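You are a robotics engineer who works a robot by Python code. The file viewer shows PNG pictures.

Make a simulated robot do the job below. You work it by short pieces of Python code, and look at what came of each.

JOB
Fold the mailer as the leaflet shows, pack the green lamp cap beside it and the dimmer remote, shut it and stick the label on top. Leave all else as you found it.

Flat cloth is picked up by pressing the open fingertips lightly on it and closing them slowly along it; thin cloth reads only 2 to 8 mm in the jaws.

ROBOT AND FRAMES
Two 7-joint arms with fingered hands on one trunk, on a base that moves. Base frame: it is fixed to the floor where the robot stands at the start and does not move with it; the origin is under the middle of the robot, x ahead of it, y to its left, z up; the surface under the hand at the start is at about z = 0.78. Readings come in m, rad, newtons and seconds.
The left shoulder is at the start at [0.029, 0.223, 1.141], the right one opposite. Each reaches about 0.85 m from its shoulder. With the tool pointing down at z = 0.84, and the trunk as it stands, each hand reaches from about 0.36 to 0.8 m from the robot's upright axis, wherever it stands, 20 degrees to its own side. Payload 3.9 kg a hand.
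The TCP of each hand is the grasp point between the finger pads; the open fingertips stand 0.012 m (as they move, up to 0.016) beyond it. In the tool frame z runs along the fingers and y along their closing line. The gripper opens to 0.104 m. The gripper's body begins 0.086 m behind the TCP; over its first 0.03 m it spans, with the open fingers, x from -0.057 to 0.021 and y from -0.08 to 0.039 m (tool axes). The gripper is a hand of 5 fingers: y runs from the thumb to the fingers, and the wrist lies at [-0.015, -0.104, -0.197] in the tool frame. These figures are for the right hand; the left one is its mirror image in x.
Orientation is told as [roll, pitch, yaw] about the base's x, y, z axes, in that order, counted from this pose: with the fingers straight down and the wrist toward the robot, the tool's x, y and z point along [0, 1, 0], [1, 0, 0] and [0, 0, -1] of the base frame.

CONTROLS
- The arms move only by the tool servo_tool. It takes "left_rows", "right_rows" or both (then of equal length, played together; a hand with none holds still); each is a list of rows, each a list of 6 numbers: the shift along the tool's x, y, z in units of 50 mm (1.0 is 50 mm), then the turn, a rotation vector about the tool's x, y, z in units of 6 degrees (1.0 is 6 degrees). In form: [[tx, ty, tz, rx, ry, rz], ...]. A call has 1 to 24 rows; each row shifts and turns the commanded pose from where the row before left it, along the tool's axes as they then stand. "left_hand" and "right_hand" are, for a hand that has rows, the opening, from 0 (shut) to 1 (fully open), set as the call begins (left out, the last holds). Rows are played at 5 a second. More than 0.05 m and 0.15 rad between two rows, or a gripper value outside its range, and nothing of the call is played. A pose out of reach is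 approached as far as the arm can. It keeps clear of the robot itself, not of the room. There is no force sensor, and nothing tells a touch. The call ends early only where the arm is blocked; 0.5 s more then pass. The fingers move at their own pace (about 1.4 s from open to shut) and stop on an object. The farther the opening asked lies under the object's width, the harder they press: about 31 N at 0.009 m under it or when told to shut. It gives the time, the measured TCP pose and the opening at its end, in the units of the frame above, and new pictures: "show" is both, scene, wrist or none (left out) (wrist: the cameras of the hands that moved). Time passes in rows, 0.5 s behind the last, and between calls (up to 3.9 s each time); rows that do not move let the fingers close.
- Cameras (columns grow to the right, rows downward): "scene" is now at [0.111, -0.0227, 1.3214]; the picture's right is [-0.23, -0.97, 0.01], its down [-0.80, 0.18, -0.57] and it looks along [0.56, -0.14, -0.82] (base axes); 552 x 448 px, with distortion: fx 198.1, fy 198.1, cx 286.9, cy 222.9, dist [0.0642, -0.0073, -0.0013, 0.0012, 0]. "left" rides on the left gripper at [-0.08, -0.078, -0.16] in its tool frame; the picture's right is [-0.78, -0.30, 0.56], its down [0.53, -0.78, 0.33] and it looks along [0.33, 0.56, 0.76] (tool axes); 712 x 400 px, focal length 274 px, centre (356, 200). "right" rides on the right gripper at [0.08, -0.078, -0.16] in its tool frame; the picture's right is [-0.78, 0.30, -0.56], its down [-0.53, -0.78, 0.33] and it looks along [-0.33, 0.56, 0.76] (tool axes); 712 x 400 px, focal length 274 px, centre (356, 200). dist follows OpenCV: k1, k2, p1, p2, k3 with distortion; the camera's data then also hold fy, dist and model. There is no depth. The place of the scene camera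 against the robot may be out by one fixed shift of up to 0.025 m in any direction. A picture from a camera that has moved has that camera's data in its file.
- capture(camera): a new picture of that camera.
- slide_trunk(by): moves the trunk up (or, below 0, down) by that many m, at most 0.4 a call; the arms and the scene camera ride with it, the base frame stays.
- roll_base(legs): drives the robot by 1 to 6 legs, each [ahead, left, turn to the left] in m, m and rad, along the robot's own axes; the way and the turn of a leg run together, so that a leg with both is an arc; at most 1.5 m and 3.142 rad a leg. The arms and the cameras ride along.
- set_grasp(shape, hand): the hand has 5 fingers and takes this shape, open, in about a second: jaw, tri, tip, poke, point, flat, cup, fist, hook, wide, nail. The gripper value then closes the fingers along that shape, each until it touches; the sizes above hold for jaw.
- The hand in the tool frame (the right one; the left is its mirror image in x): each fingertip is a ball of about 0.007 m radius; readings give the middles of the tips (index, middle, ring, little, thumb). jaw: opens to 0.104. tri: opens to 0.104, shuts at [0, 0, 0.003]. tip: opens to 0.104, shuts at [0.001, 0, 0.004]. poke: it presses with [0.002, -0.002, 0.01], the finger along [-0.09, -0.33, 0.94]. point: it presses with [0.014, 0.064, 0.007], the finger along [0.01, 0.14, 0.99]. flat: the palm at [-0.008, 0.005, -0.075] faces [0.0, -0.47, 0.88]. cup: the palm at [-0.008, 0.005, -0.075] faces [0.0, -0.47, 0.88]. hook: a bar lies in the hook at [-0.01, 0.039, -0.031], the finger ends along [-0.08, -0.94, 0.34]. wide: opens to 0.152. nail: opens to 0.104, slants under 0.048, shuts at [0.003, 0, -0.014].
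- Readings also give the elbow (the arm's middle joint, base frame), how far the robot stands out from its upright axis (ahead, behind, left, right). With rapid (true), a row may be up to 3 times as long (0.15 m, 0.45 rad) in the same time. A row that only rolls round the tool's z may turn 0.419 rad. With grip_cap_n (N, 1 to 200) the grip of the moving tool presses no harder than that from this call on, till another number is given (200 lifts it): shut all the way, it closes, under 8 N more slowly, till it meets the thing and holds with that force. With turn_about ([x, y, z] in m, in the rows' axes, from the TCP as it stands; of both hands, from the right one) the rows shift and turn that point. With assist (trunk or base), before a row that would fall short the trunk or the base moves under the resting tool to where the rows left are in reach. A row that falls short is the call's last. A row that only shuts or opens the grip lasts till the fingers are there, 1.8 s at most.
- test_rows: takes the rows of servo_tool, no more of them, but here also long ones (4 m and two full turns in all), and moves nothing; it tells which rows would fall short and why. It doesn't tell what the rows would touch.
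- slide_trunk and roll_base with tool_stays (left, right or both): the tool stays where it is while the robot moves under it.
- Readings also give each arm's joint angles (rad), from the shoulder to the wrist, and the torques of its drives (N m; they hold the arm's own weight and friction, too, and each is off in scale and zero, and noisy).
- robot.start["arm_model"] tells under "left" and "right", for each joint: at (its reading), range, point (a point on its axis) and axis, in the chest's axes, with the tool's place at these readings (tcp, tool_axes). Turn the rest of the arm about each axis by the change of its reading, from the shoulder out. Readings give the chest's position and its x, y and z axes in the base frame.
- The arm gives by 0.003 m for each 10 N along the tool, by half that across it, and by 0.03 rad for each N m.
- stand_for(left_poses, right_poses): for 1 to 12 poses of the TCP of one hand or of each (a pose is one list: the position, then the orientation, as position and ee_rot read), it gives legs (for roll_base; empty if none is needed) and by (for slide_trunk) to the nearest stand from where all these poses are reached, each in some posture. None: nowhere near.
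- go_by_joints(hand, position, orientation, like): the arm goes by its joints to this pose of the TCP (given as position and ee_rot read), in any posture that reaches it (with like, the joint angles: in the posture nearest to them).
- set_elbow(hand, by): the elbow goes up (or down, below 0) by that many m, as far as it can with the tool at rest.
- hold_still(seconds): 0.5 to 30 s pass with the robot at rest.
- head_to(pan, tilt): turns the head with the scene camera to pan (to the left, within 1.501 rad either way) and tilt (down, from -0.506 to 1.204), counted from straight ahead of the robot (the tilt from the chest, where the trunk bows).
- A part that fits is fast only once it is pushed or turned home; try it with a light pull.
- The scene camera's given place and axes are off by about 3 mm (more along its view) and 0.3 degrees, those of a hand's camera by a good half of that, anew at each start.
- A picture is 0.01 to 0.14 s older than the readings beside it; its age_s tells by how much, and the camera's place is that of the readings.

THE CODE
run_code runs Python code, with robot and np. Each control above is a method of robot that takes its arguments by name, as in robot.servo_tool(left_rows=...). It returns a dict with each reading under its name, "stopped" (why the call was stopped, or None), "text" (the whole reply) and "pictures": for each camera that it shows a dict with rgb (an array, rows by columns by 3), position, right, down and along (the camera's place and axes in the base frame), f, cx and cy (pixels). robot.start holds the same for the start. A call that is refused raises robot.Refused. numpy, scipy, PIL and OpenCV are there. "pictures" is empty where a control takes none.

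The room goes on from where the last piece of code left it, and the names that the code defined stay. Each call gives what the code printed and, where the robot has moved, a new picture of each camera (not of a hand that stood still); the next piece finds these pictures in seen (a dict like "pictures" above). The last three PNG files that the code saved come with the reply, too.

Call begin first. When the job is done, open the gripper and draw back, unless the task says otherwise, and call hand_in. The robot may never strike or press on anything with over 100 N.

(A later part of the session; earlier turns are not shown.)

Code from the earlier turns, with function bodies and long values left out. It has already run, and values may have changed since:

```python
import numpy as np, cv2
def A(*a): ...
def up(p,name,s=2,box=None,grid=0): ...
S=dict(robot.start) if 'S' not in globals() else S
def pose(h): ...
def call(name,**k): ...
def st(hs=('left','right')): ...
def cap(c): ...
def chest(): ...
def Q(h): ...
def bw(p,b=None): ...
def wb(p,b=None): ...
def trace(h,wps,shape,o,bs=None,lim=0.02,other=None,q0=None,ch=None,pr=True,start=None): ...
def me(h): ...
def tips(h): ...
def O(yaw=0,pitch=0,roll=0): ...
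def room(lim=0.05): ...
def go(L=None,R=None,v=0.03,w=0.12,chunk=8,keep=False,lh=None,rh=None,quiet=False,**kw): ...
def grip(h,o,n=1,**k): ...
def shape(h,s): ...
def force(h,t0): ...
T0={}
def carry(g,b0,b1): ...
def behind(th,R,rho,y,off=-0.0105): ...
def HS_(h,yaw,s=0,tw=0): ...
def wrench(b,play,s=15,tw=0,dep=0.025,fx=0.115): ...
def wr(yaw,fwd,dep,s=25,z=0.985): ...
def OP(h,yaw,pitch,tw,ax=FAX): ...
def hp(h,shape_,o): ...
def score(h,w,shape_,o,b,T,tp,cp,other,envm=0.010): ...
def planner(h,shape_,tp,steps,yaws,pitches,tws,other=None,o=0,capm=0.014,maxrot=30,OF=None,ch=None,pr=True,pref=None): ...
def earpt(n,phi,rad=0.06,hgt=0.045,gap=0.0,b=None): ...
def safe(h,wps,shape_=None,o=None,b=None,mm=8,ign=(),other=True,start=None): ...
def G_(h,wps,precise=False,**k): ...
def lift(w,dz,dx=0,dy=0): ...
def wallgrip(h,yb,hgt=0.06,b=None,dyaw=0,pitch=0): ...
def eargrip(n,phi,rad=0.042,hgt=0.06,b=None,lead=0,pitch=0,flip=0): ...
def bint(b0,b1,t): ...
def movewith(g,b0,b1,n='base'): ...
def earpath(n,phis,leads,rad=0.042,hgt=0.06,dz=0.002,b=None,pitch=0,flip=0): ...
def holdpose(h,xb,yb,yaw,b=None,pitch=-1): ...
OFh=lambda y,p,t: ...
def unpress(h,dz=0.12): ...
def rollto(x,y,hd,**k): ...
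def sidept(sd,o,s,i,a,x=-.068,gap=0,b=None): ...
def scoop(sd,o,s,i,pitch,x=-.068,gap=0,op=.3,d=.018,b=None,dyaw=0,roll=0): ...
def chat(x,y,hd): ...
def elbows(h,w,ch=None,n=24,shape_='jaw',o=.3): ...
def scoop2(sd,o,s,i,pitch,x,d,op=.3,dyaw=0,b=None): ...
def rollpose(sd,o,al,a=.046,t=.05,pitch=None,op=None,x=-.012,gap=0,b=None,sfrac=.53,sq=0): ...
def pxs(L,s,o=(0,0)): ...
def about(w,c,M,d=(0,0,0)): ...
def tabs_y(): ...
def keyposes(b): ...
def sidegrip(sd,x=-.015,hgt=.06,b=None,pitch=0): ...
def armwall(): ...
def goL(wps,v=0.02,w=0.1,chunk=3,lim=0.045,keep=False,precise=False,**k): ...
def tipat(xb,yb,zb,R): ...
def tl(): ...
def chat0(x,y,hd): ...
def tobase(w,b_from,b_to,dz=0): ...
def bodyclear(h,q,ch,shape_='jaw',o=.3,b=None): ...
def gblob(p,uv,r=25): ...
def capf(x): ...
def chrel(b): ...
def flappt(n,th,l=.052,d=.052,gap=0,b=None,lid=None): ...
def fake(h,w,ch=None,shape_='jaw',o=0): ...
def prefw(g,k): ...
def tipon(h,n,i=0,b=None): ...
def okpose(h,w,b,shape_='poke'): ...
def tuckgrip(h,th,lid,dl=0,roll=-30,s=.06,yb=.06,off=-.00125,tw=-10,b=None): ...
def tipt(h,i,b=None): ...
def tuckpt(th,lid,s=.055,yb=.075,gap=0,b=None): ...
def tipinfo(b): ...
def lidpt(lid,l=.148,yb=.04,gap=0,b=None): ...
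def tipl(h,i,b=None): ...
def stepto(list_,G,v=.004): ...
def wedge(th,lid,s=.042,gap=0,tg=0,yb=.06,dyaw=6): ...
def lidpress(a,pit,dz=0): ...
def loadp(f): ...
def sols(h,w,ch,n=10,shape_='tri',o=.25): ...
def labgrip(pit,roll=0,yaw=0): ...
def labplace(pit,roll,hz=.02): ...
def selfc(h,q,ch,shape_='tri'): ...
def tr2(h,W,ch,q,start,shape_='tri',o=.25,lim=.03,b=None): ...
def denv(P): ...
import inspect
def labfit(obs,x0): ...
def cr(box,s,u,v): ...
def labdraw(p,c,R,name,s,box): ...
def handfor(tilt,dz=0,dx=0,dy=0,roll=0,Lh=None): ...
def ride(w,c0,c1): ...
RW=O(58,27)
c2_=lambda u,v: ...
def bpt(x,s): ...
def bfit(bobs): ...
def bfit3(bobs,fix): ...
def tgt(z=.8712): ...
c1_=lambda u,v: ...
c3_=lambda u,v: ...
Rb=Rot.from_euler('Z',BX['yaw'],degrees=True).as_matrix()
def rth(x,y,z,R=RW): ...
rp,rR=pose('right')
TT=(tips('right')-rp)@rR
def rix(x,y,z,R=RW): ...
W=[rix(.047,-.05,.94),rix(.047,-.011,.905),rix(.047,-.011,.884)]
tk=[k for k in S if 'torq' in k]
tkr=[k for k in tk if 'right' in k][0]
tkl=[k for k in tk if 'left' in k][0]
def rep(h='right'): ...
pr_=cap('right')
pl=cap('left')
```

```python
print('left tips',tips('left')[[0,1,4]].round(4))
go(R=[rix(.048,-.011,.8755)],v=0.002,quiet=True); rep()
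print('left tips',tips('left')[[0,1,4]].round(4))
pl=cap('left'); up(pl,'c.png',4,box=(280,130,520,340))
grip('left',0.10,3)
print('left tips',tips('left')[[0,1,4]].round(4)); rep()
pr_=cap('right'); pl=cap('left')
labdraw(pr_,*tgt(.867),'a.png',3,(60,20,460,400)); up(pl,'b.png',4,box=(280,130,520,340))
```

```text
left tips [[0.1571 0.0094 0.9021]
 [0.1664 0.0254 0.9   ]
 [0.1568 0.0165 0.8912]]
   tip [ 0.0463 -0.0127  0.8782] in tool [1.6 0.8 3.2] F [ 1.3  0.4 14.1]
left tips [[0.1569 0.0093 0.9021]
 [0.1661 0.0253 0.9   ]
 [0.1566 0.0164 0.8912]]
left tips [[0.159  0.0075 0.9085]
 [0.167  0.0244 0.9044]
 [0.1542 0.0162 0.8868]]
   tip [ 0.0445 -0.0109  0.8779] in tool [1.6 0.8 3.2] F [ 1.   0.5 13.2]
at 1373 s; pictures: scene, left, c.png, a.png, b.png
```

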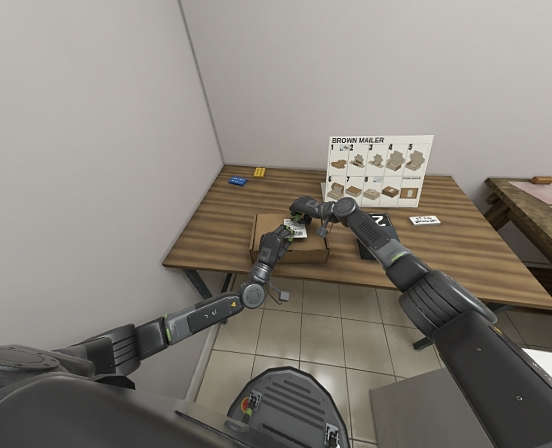

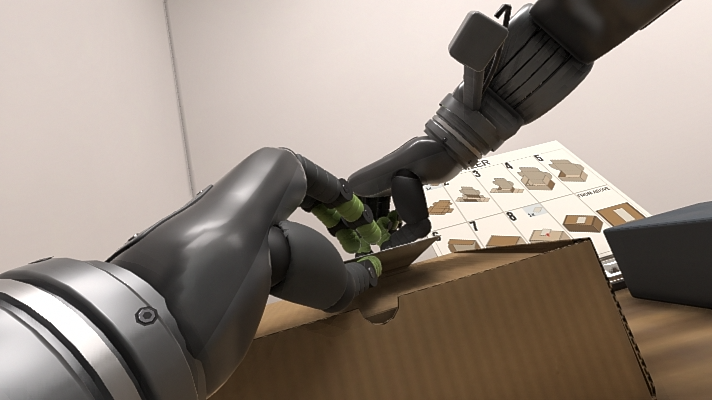

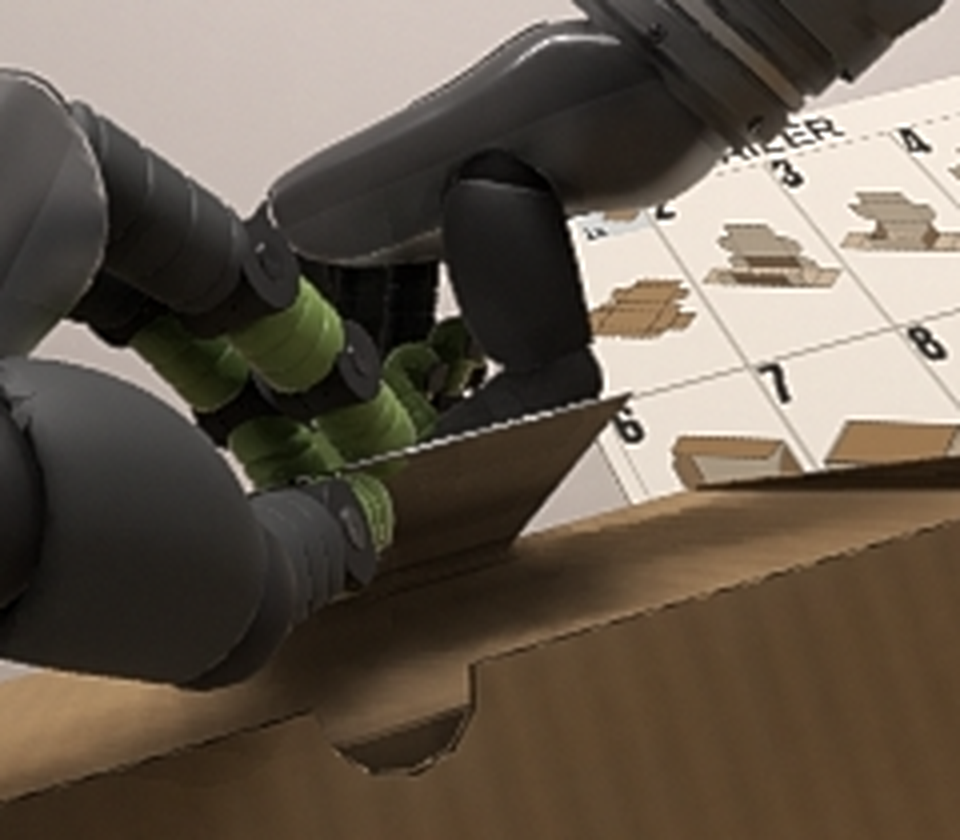

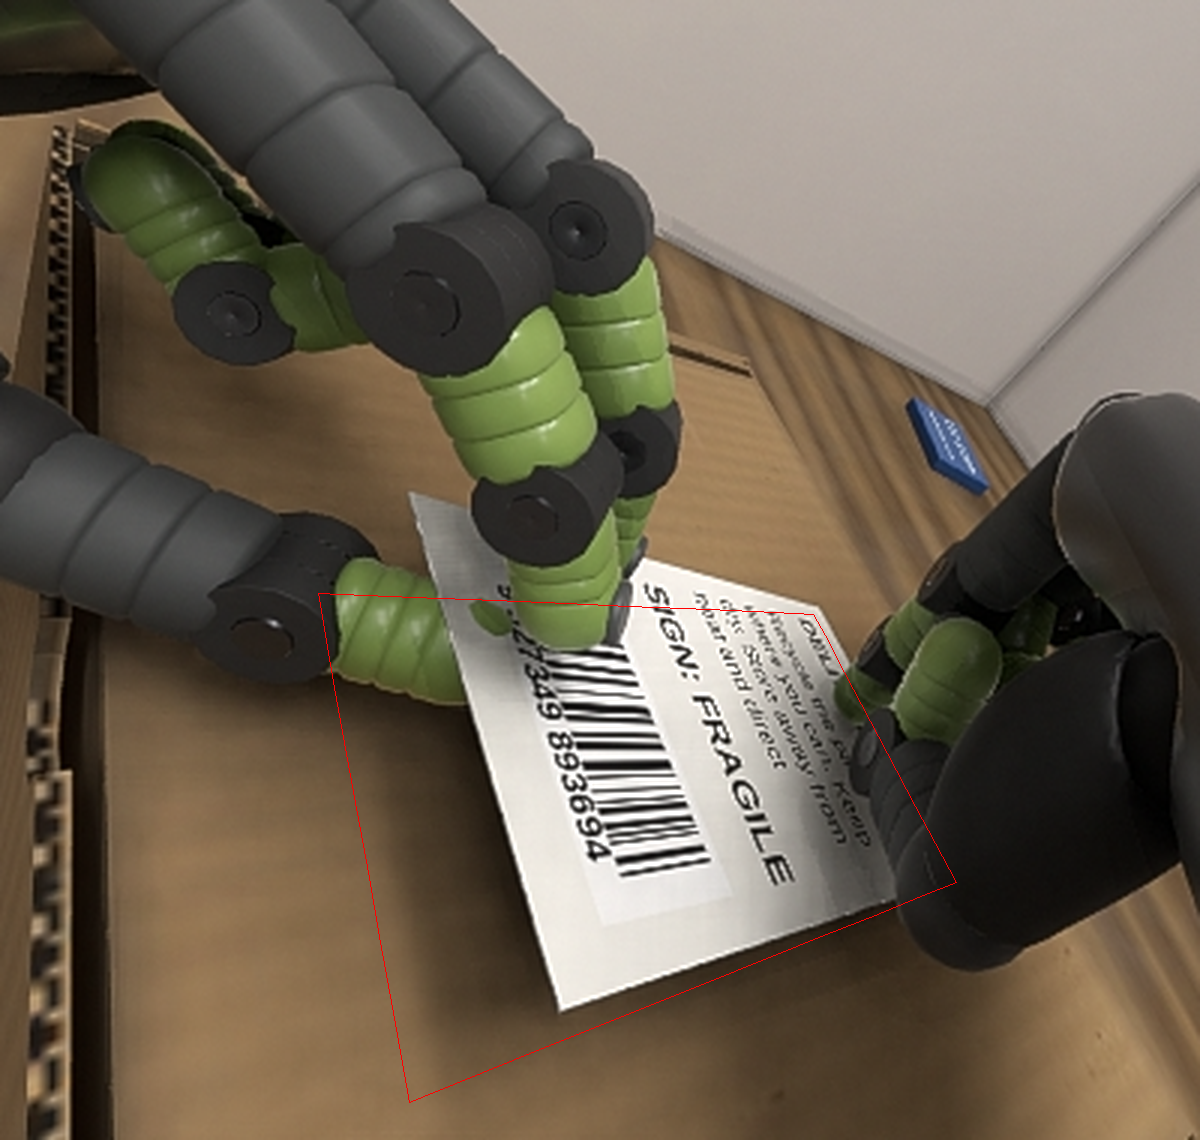

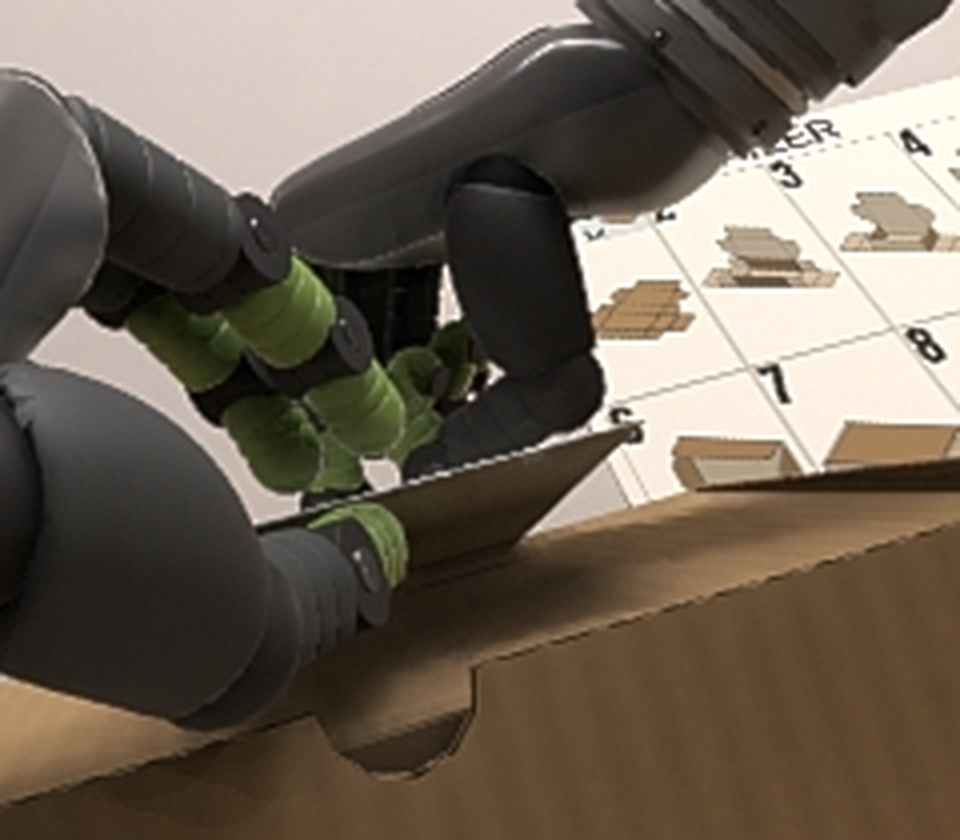

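```python
gp,gR=pose('left')
goL([(gp+Rb@A(-.012,0,.001),gR),(gp+Rb@A(-.03,0,.003),gR)],v=0.003,w=0.02,chunk=12)
print('left tips',tips('left')[[0,1,4]].round(4)); rep()
pr_=cap('right'); pl=cap('left')
labdraw(pr_,*tgt(.867),'a.png',3,(60,20,460,400)); up(pl,'b.png',4,box=(280,130,520,340))
```

```text
left at [0.1263 0.0132 0.9039] err [-0.6 -1.   2.8] elb [-0.23  0.36  0.93] wall 52 {}
left tips [[0.1307 0.0037 0.9163]
 [0.1376 0.0193 0.9117]
 [0.1236 0.0107 0.8911]]
   tip [ 0.0436 -0.0142  0.8753] in tool [ 2.5 -1.   2.6] F [ 0.1 -0.2  9.6]
at 1377 s; pictures: scene, left, a.png, b.png
```

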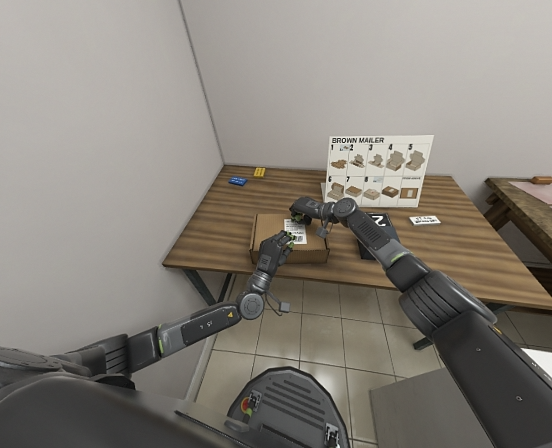

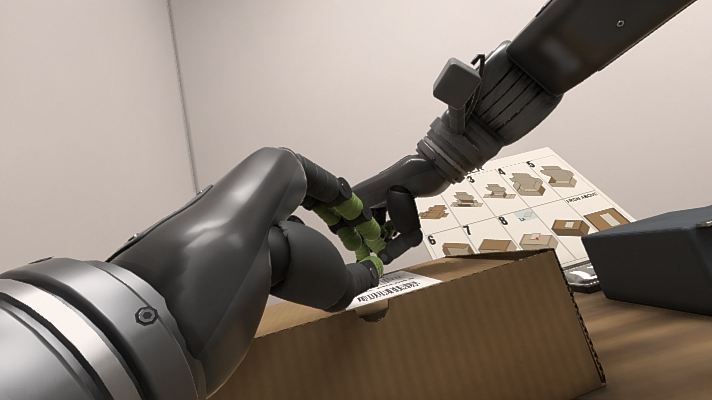

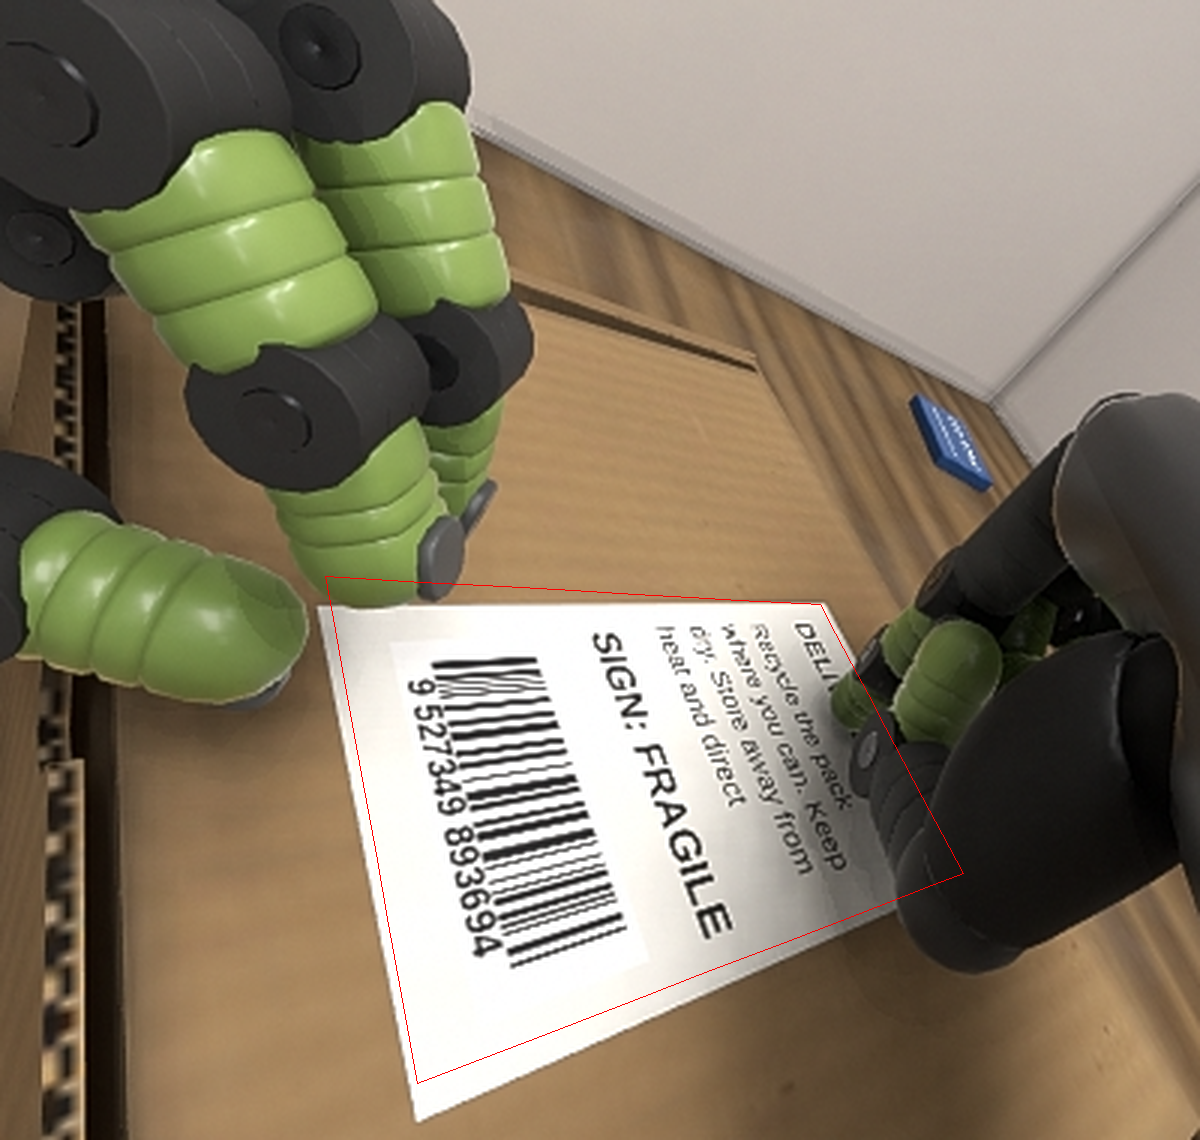

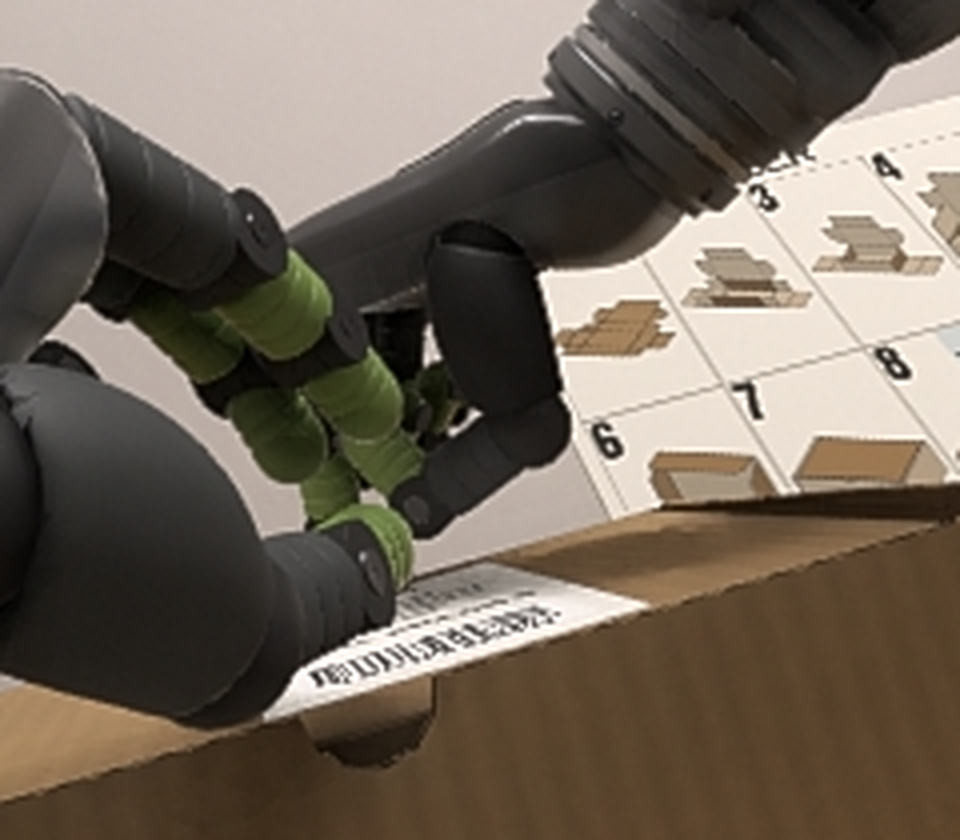

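```python
gp,gR=pose('left')
goL([(gp+A(-.005,0,.035),gR)],v=0.01,chunk=4)
go(R=[rix(.045,-.013,.888)],v=0.005); 
for tgtw in ([(A(.15,.10,.97),O(0,55,-15)),(A(.20,.20,.97),O(0,40,0))],[(A(.15,.10,.97),O(10,55,-15)),(A(.17,.22,.96),O(15,45,0))],[(A(.15,.10,.97),O(-10,50,-15)),(A(.20,.19,.98),O(-20,30,0))]):
    print(tr2('left',tgtw,chest(),Q('left'),pose('left'),'tri',0.1))
```

```text
left at [0.1216 0.014  0.9385] err [ 0.3  0.8 -0.4] elb [-0.24  0.37  0.93] wall 49 {'left:wallL': 49}
right at [0.2486 0.0128 0.8834] err [ 2.   1.3 -6.4] [-0.3  0.1  0.1] w 0.0 elb [-0.11 -0.26  1.06] {'left:wallL': 47}
0 [0.15 0.1  0.97] e 0.000 m 0.35 [ 0.   0.7 -0.6  2.2 -0.9 -0.8  1.5] {'wallL:fore': 6, 'wallL:upper': 11}
      (0.105, array([-0.23,  0.41,  0.96]))
0 [0.2  0.2  0.97] e 0.000 m 0.33 [ 0.2  0.9 -0.5  2.2 -0.3 -1.1  1.2] {'wallL:upper': -32, 'wallL:fore': -37}
      (0.174, array([-0.19,  0.46,  1.02]))
[ 0.2163  0.9167 -0.5007  2.152  -0.299  -1.0527  1.2403]
0 [0.15 0.1  0.97] e 0.000 m 0.36 [ 0.   0.5 -0.5  2.2 -1.  -0.9  1.4] {}
      (0.072, array([-0.25,  0.36,  0.92]))
0 [0.17 0.22 0.96] e 0.000 m 0.32 [ 0.   0.6 -0.4  2.2 -0.7 -1.2  1.2] {'wallL:fore': 24, 'wallL:upper': 29}
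      (0.12, array([-0.24,  0.4 ,  0.95]))
[ 0.0313  0.6165 -0.3656  2.1887 -0.6723 -1.2102  1.1638]
0 [0.15 0.1  0.97] e 0.000 m 0.34 [ 0.1  0.9 -0.6  2.2 -0.7 -0.7  1.6] {'wallL:upper': -34, 'wallL:fore': -39}
      (0.133, array([-0.21,  0.46,  1.01]))
0 [0.2  0.19 0.98] e 0.000 m 0.33 [ 0.6  1.3 -0.8  2.1  0.2 -0.7  1.1] {'wallL:upper': -81, 'wallL:fore': -86}
      (0.216, array([-0.16,  0.5 ,  1.13]))
[ 0.5713  1.2552 -0.8172  2.0922  0.2224 -0.6803  1.1449]
at 1380 s; pictures: scene, right, left
```

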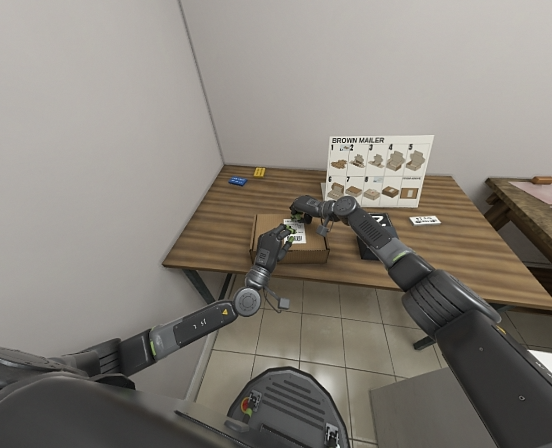

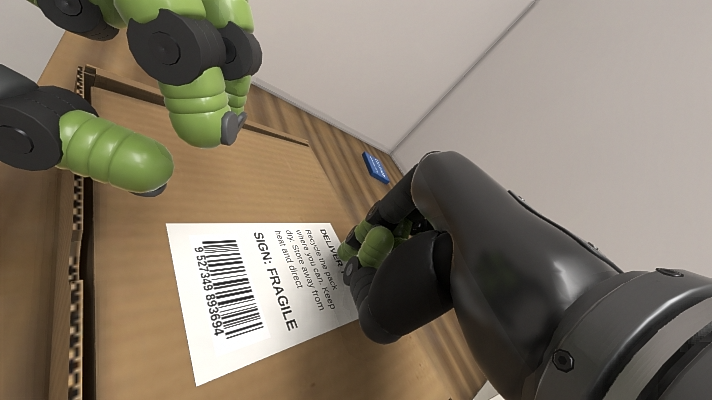

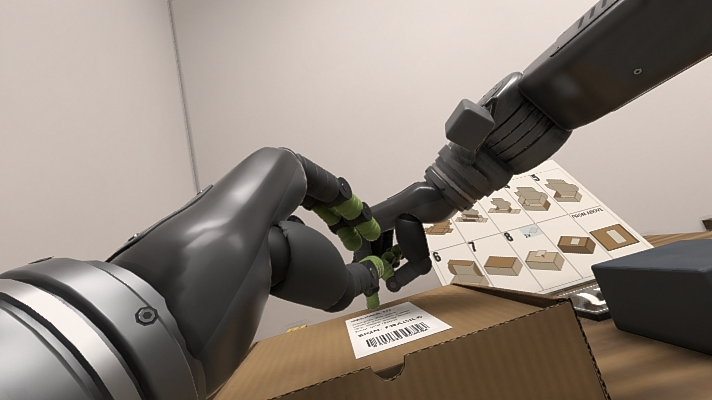

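```python
go(R=[rix(.045,-.013,.90)],v=0.008); go(R=[rix(.045,-.013,.90)])
for tgtw in ([(A(.15,.10,.955),O(15,58,-15)),(A(.17,.20,.95),O(28,52,0))],[(A(.15,.10,.955),O(15,60,-20)),(A(.18,.21,.94),O(30,58,-10))]):
    print(tr2('left',tgtw,chest(),Q('left'),pose('left'),'tri',0.1))
    print(trace('left',tgtw,'tri',.1,other=me('right'),lim=.06))
```

```text
right at [0.2461 0.0117 0.9029] err [-0.5  0.2  1.1] [ 0.1  0.3 -0.1] w 0.0 elb [-0.11 -0.28  1.07] {'left:wallL': 47}
right at [0.2448 0.0108 0.9021] err [-1.8 -0.7  0.3] [ 0.1 -0.2 -0. ] w 0.0 elb [-0.12 -0.27  1.06] {'left:wallL': 48}
0 [0.15  0.1   0.955] e 0.000 m 0.44 [-0.   0.4 -0.5  2.1 -1.2 -0.9  1.5] {}
      (0.051, array([-0.27,  0.34,  0.91]))
0 [0.17 0.2  0.95] e 0.000 m 0.44 [ 0.1  0.3 -0.4  2.  -1.1 -1.3  1.2] {}
      (0.055, array([-0.25,  0.3 ,  0.9 ]))
[ 0.0552  0.2962 -0.3974  2.0206 -1.123  -1.2547  1.1895]
0 [0.15  0.1   0.955] e 0.000 m 0.44 [-0.   0.4 -0.5  2.1 -1.2 -0.9  1.5] {'F:thumb': 51, 'lid:thumb': 53, 'tuck:thumb': 54, 'wallL:upper': 59, 'wallL:fore': 54}
1 [0.17 0.2  0.95] e 0.000 m 0.44 [ 0.1  0.3 -0.4  2.  -1.1 -1.3  1.2] {'other:cam': 58}
[ 0.0552  0.2962 -0.3974  2.0206 -1.123  -1.2547  1.1895]
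0 [0.15  0.1   0.955] e 0.000 m 0.46 [-0.   0.5 -0.5  2.1 -1.2 -0.9  1.6] {}
      (0.063, array([-0.27,  0.36,  0.92]))
0 [0.18 0.21 0.94] e 0.000 m 0.46 [-0.   0.4 -0.4  2.  -1.2 -1.1  1.5] {}
      (0.082, array([-0.26,  0.34,  0.91]))
[-0.0081  0.4076 -0.3923  1.9668 -1.2067 -1.107   1.4899]
0 [0.15  0.1   0.955] e 0.000 m 0.46 [-0.   0.5 -0.5  2.1 -1.2 -0.9  1.6] {'F:thumb': 50, 'lid:thumb': 53, 'tuck:thumb': 54, 'wallL:upper': 55, 'wallL:fore': 50}
1 [0.18 0.21 0.94] e 0.000 m 0.46 [-0.   0.4 -0.4  2.  -1.2 -1.1  1.5] {'lid:thumb': 58, 'sL:thumb': 55, 'iL:thumb': 57, 'eFL:thumb': 58, 'oL:thumb': 56, 'dL:thumb': 59}
[-0.0081  0.4076 -0.3923  1.9668 -1.2067 -1.107   1.4899]
at 1381 s; pictures: scene, right
```

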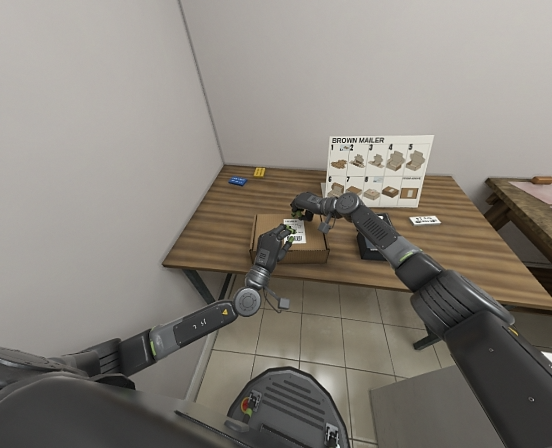

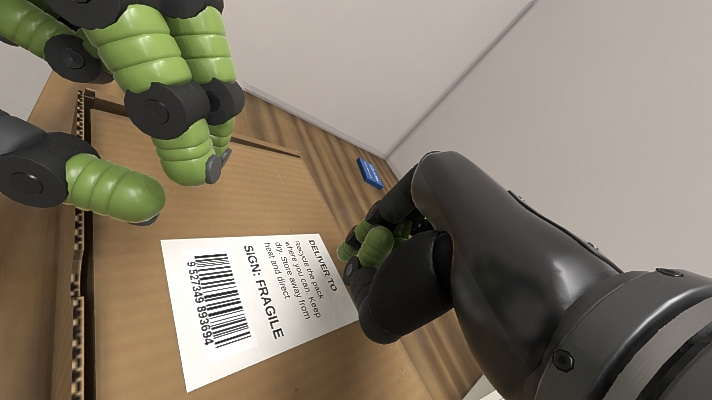

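```python
goL([(A(.15,.10,.955),O(15,60,-20)),(A(.18,.23,.94),O(28,60,-12))],v=0.02,w=0.08,chunk=3)
PP=[(0,-.0196),(-.042,-.0196),(-.045,.006),(-.045,-.045),(.0,.006),(.045,.006),(.045,-.045),(0,-.045)]
print(trace('right',[rix(x,y,.872) for x,y in PP],'poke',1.0,other=me('left'),lim=.05))
pr_=cap('right'); pl=cap('left')
labdraw(pr_,*tgt(.866),'a.png',3,(40,60,440,400)); up(pl,'b.png',2)
```

```text
left at [0.1793 0.2286 0.9385] err [-0.7 -1.4 -1.5] elb [-0.27  0.37  0.93] wall 46 {'left:wallL': 46}
0 [0.202 0.001 0.874] e 0.000 m 0.49 [ 1.   0.2 -1.2  1.1  1.7 -0.6 -0.9] {'lid:fing': -6, 'lid:curl': 20, 'lid:thumb': 6, 'F:thumb': 46, 'tuck:thumb': 40, 'sR:thumb': 46, 'iR:thumb': 46, 'dR:thumb': 47}
1 [ 0.161 -0.003  0.874] e 0.000 m 0.62 [ 1.   0.3 -1.3  1.3  1.6 -0.5 -0.7] {'F:thumb': 16, 'lid:fing': -6, 'lid:curl': 20, 'lid:thumb': 6, 'tuck:thumb': 15, 'sR:thumb': 46, 'iR:thumb': 46, 'dR:thumb': 47, 'tuck:fing': 31, 'F:fing': 39, 'F:curl': 45, 'tuck:curl': 40, 'cab:upper': 49, 'cab:fore': 44}
2 [0.155 0.022 0.874] e 0.000 m 0.67 [ 1.   0.3 -1.3  1.3  1.5 -0.4 -0.6] {'F:fing': 37, 'F:curl': 43, 'F:thumb': 15, 'lid:fing': -5, 'lid:curl': 21, 'lid:thumb': 7, 'tuck:fing': 28, 'tuck:curl': 38, 'tuck:thumb': 13, 'cab:fore': 47}
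3 [ 0.16  -0.029  0.874] e 0.000 m 0.70 [ 1.   0.4 -1.2  1.3  1.7 -0.5 -0.8] {'F:fing': 37, 'F:curl': 43, 'F:thumb': 15, 'lid:fing': -5, 'lid:curl': 21, 'lid:thumb': 7, 'tuck:fing': 28, 'tuck:curl': 38, 'tuck:thumb': 13, 'cab:fore': 36, 'eFR:thumb': 32, 'oR:thumb': 33, 'sR:thumb': 25, 'iR:thumb': 25, 'dR:thumb': 28, 'cab:upper': 41, 'eFR:curl': 46, 'oR:curl': 45, 'sR:curl': 36, 'iR:curl': 36, 'dR:curl': 38}
4 [0.2   0.026 0.874] e 0.000 m 0.54 [ 1.   0.1 -1.2  1.1  1.7 -0.5 -0.8] {'F:fing': 48, 'F:thumb': 20, 'lid:fing': -6, 'lid:curl': 20, 'lid:thumb': 6, 'tuck:fing': 39, 'tuck:curl': 46, 'tuck:thumb': 19, 'eFR:thumb': 43, 'oR:thumb': 44, 'sR:curl': 47, 'sR:thumb': 35, 'iR:curl': 46, 'iR:thumb': 35, 'dR:curl': 47, 'dR:thumb': 37, 'cab:upper': 49, 'cab:fore': 44}
5 [0.245 0.03  0.874] e 0.000 m 0.36 [ 1.  -0.  -1.1  0.7  1.8 -0.6 -1.1] {'B:curl': 27, 'lid:fing': -7, 'lid:curl': 19, 'lid:thumb': 5, 'B:fing': 38}
6 [ 0.25  -0.02   0.874] e 0.000 m 0.39 [ 1.   0.  -1.1  0.7  1.9 -0.7 -1.2] {'B:fing': 38, 'B:curl': 27, 'lid:fing': -7, 'lid:curl': 19, 'lid:thumb': 5, 'oR:thumb': 33, 'sR:thumb': 25, 'iR:thumb': 25, 'dR:thumb': 26, 'eFR:thumb': 43, 'eBR:curl': 44, 'eBR:thumb': 38, 'oR:curl': 45, 'sR:curl': 36, 'iR:curl': 36, 'dR:curl': 36}
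7 [ 0.205 -0.025  0.874] e 0.000 m 0.50 [ 1.   0.2 -1.2  1.1  1.8 -0.6 -1. ] {'B:curl': 37, 'lid:fing': -7, 'lid:curl': 19, 'lid:thumb': 5, 'eFR:thumb': 33, 'eBR:curl': 44, 'eBR:thumb': 43, 'oR:curl': 45, 'oR:thumb': 33, 'sR:curl': 36, 'sR:thumb': 25, 'iR:curl': 36, 'iR:thumb': 25, 'dR:curl': 37, 'dR:thumb': 27, 'F:thumb': 46, 'tuck:thumb': 40}
[ 0.9817  0.2138 -1.1582  1.0676  1.7759 -0.5972 -0.9709]
at 1387 s; pictures: scene, left, a.png, b.png
```

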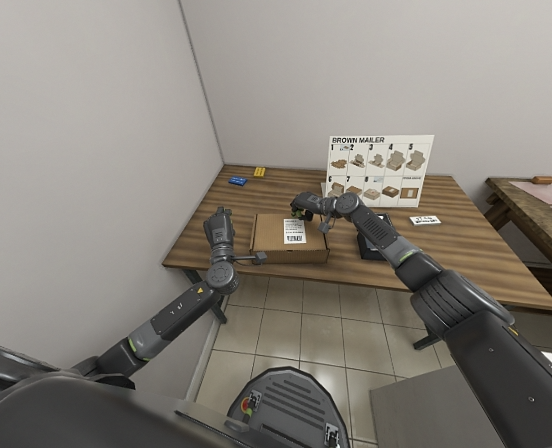

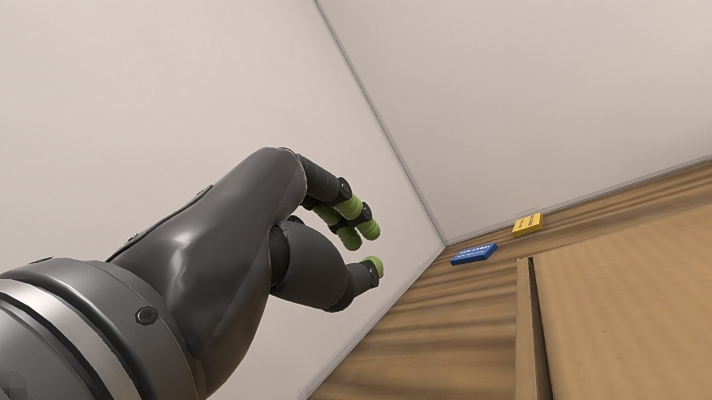

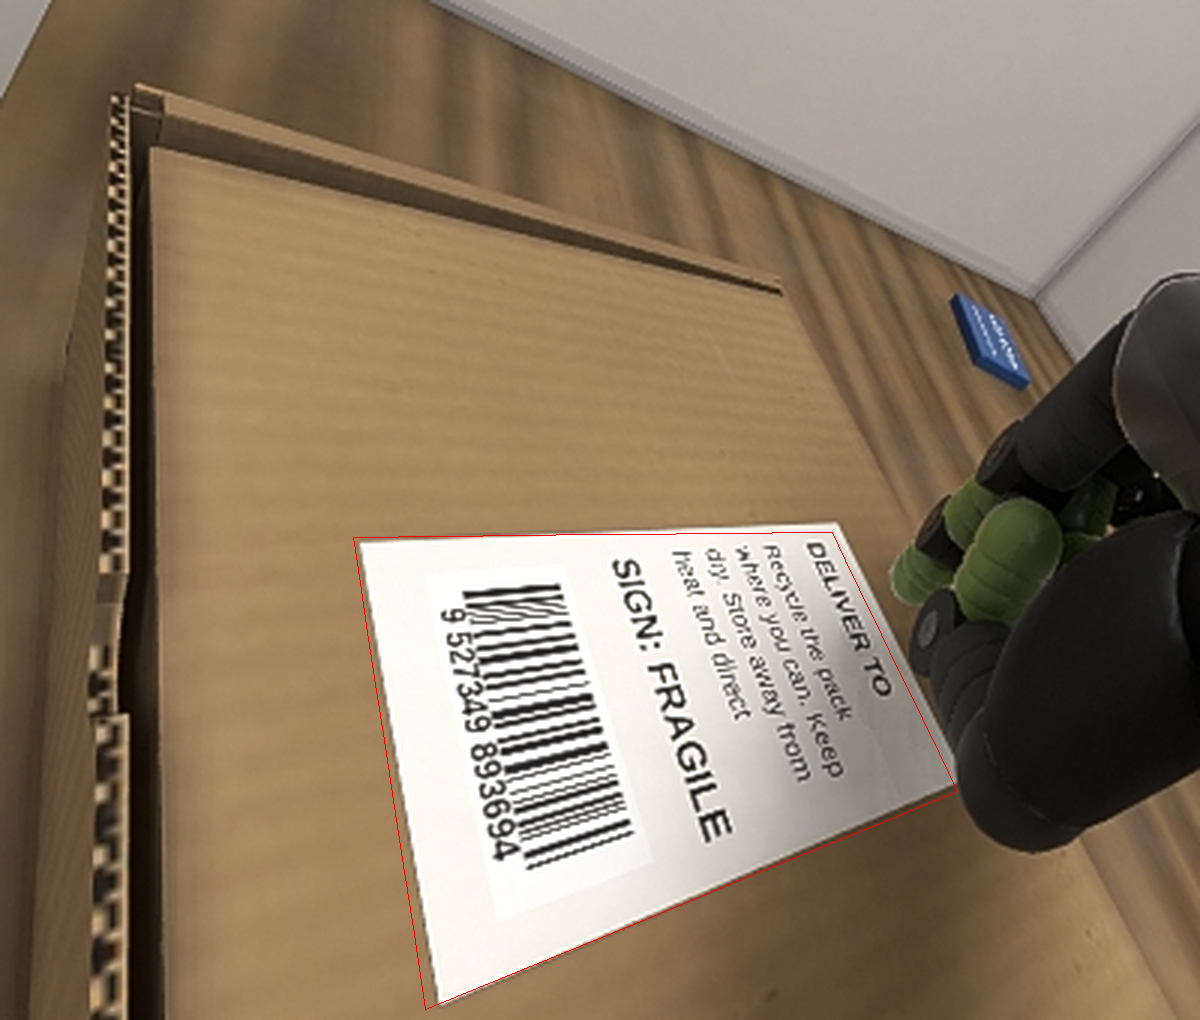

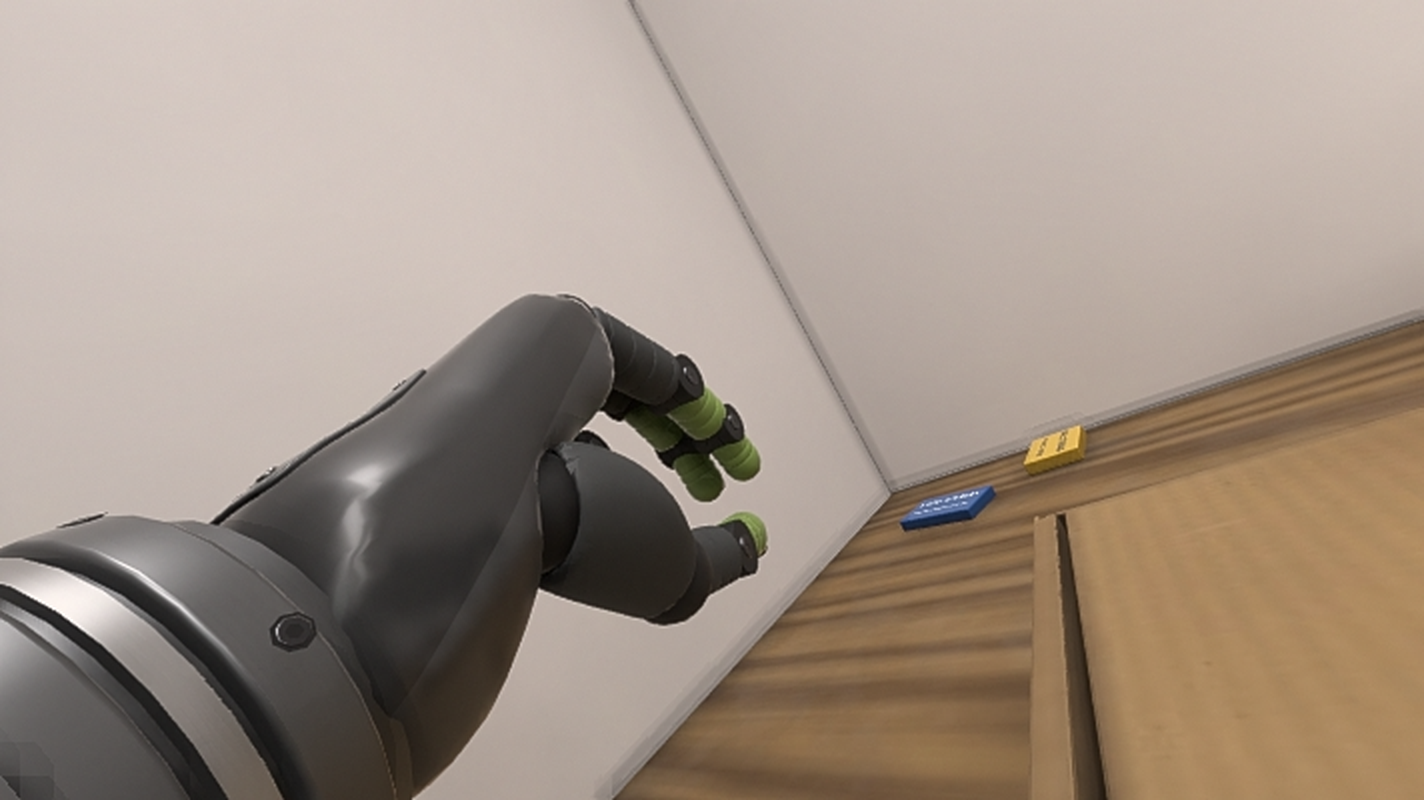

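```python
def dab(x,y,z0,Fmax=7,zmin=.006,hold=1.0):
    go(R=[rix(x,y,z0+.018)],v=0.015,quiet=True); go(R=[rix(x,y,z0+.008)],v=0.005,quiet=True)
    go(R=[rix(x,y,z0+.005)],v=0.003,quiet=True)
    T0['right']=np.array(S[tkr]); z=z0+.005; log=[]
    while z>z0-zmin:
        z-=.0013
        go(R=[rix(x,y,z)],v=0.003,keep=True,quiet=True)
        F=force('right',T0['right']); log.append((round(z*1000,1),round(pose('right')[0][2]*1000,1),round(F[2],1)))
        if F[2]>Fmax: break
    call('hold_still',seconds=hold)
    p=cap('right')
    print((x,y),log,(wb(tips('right')[0])+A(0,0,.783)).round(4))
    go(R=[rix(x,y,z0+.018)],v=0.008,keep=True,quiet=True)
    return p
p1=dab(0,-.0196,.873)
up(p1,'a.png',2)
```

```text
right at [ 0.2009 -0.0005  0.8765] err [-1.5 -1.3  4.5] [ 0.2  0.3 -0. ] w 0.0 elb [-0.14 -0.32  1.04] {'left:wallL': 45}
right at [ 0.2009 -0.0005  0.8764] err [-1.5 -1.3  5.7] [ 0.3  0.3 -0.1] w 0.0 elb [-0.14 -0.32  1.04] {'left:wallL': 45}
(0, -0.0196) [(876.7, np.float64(879.0), np.float64(0.1)), (875.4, np.float64(877.9), np.float64(0.0)), (874.1, np.float64(876.2), np.float64(-0.0)), (872.8, np.float64(876.8), np.float64(2.3)), (871.5, np.float64(876.6), np.float64(4.2)), (870.2, np.float64(876.5), np.float64(6.1)), (868.9, np.float64(876.4), np.float64(8.5))] [-0.0037 -0.0229  0.8745]
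at 1396 s; pictures: scene, right, a.png
```

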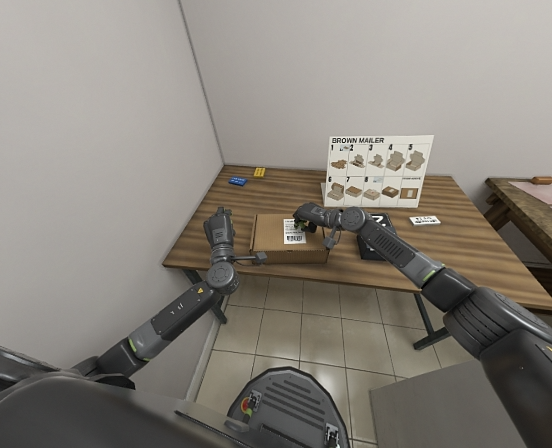

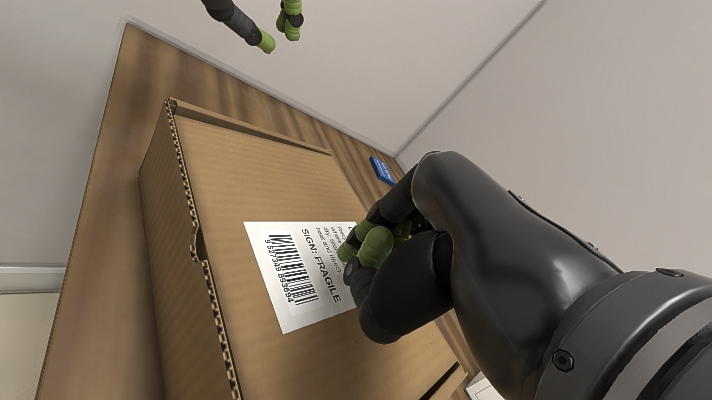

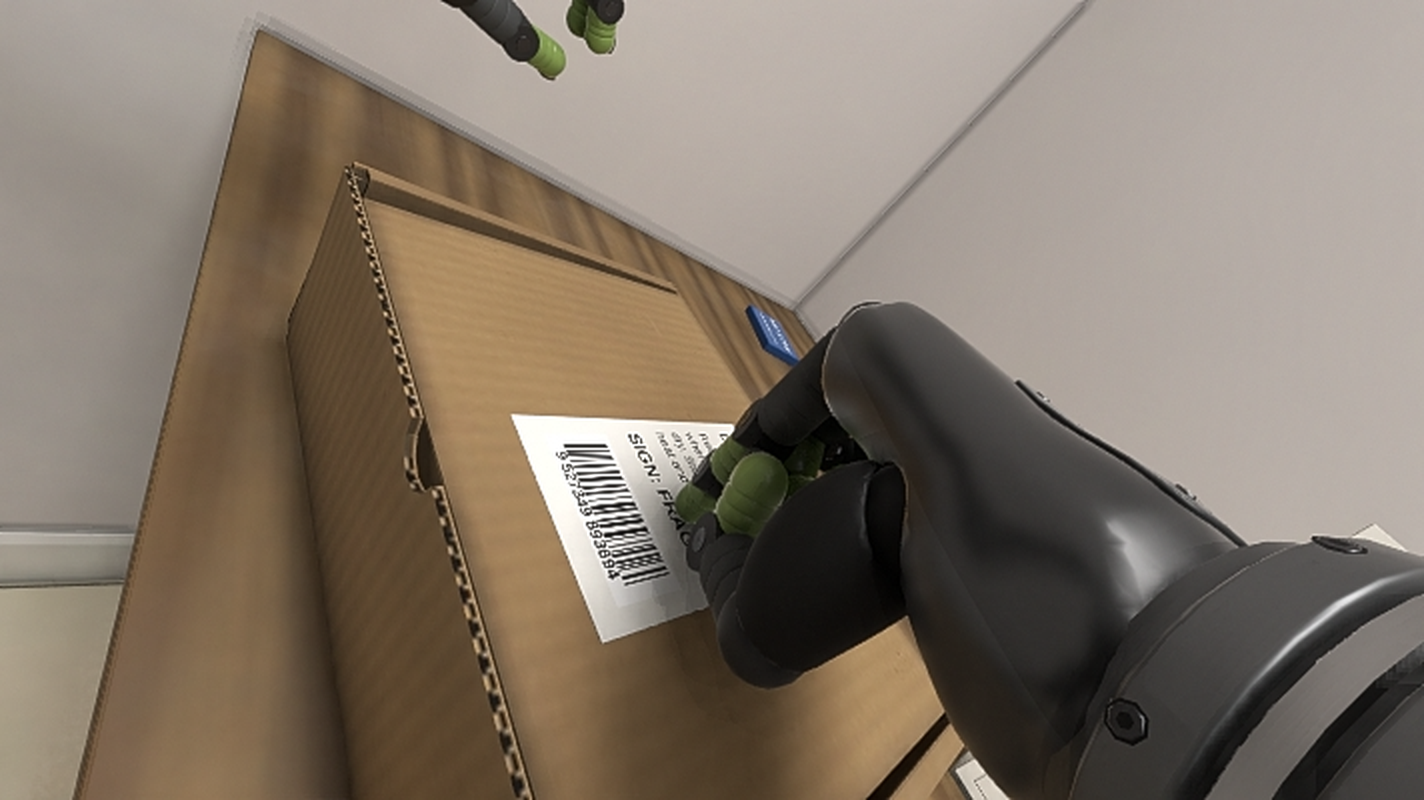

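```python
import io,contextlib
def dabq(x,y):
    b=io.StringIO()
    with contextlib.redirect_stdout(b): p=dab(x+.003,y+.003,.8745+.035*x,Fmax=6,zmin=.006,hold=.8)
    print(b.getvalue().strip().split('\n')[-1].replace('np.float64','')); print(room())
    return p
for x,y in ((-.044,-.0196),(-.046,.007),(-.046,-.046)):
    p1=dabq(x,y)
up(p1,'a.png',2)
```

```text
(-0.040999999999999995, -0.0166) [(876.7, (879.0), (-0.7)), (875.4, (877.6), (0.1)), (874.1, (875.3), (0.2)), (872.8, (875.3), (1.0)), (871.5, (874.7), (3.2)), (870.2, (874.6), (4.0)), (868.9, (874.7), (6.2))] [-0.0437 -0.0167  0.8727]
{'left:wallL': 47}
(-0.043, 0.01) [(876.6, (879.7), (-0.7)), (875.3, (878.3), (-0.5)), (874.0, (876.0), (0.1)), (872.7, (875.7), (0.2)), (871.4, (873.7), (1.4)), (870.1, (873.3), (3.5)), (868.8, (873.5), (5.6)), (867.5, (872.2), (8.2))] [-0.0396  0.0102  0.8708]
{'left:wallL': 46}
(-0.043, -0.043) [(876.6, (878.9), (-1.0)), (875.3, (879.0), (0.2)), (874.0, (874.2), (-0.8)), (872.7, (873.8), (0.8)), (871.4, (873.5), (3.2)), (870.1, (873.6), (5.8)), (868.8, (873.5), (7.3))] [-0.0448 -0.0447  0.872 ]
{'left:wallL': 46, 'right:cab': 49}
at 1422 s; pictures: scene, right, a.png
```

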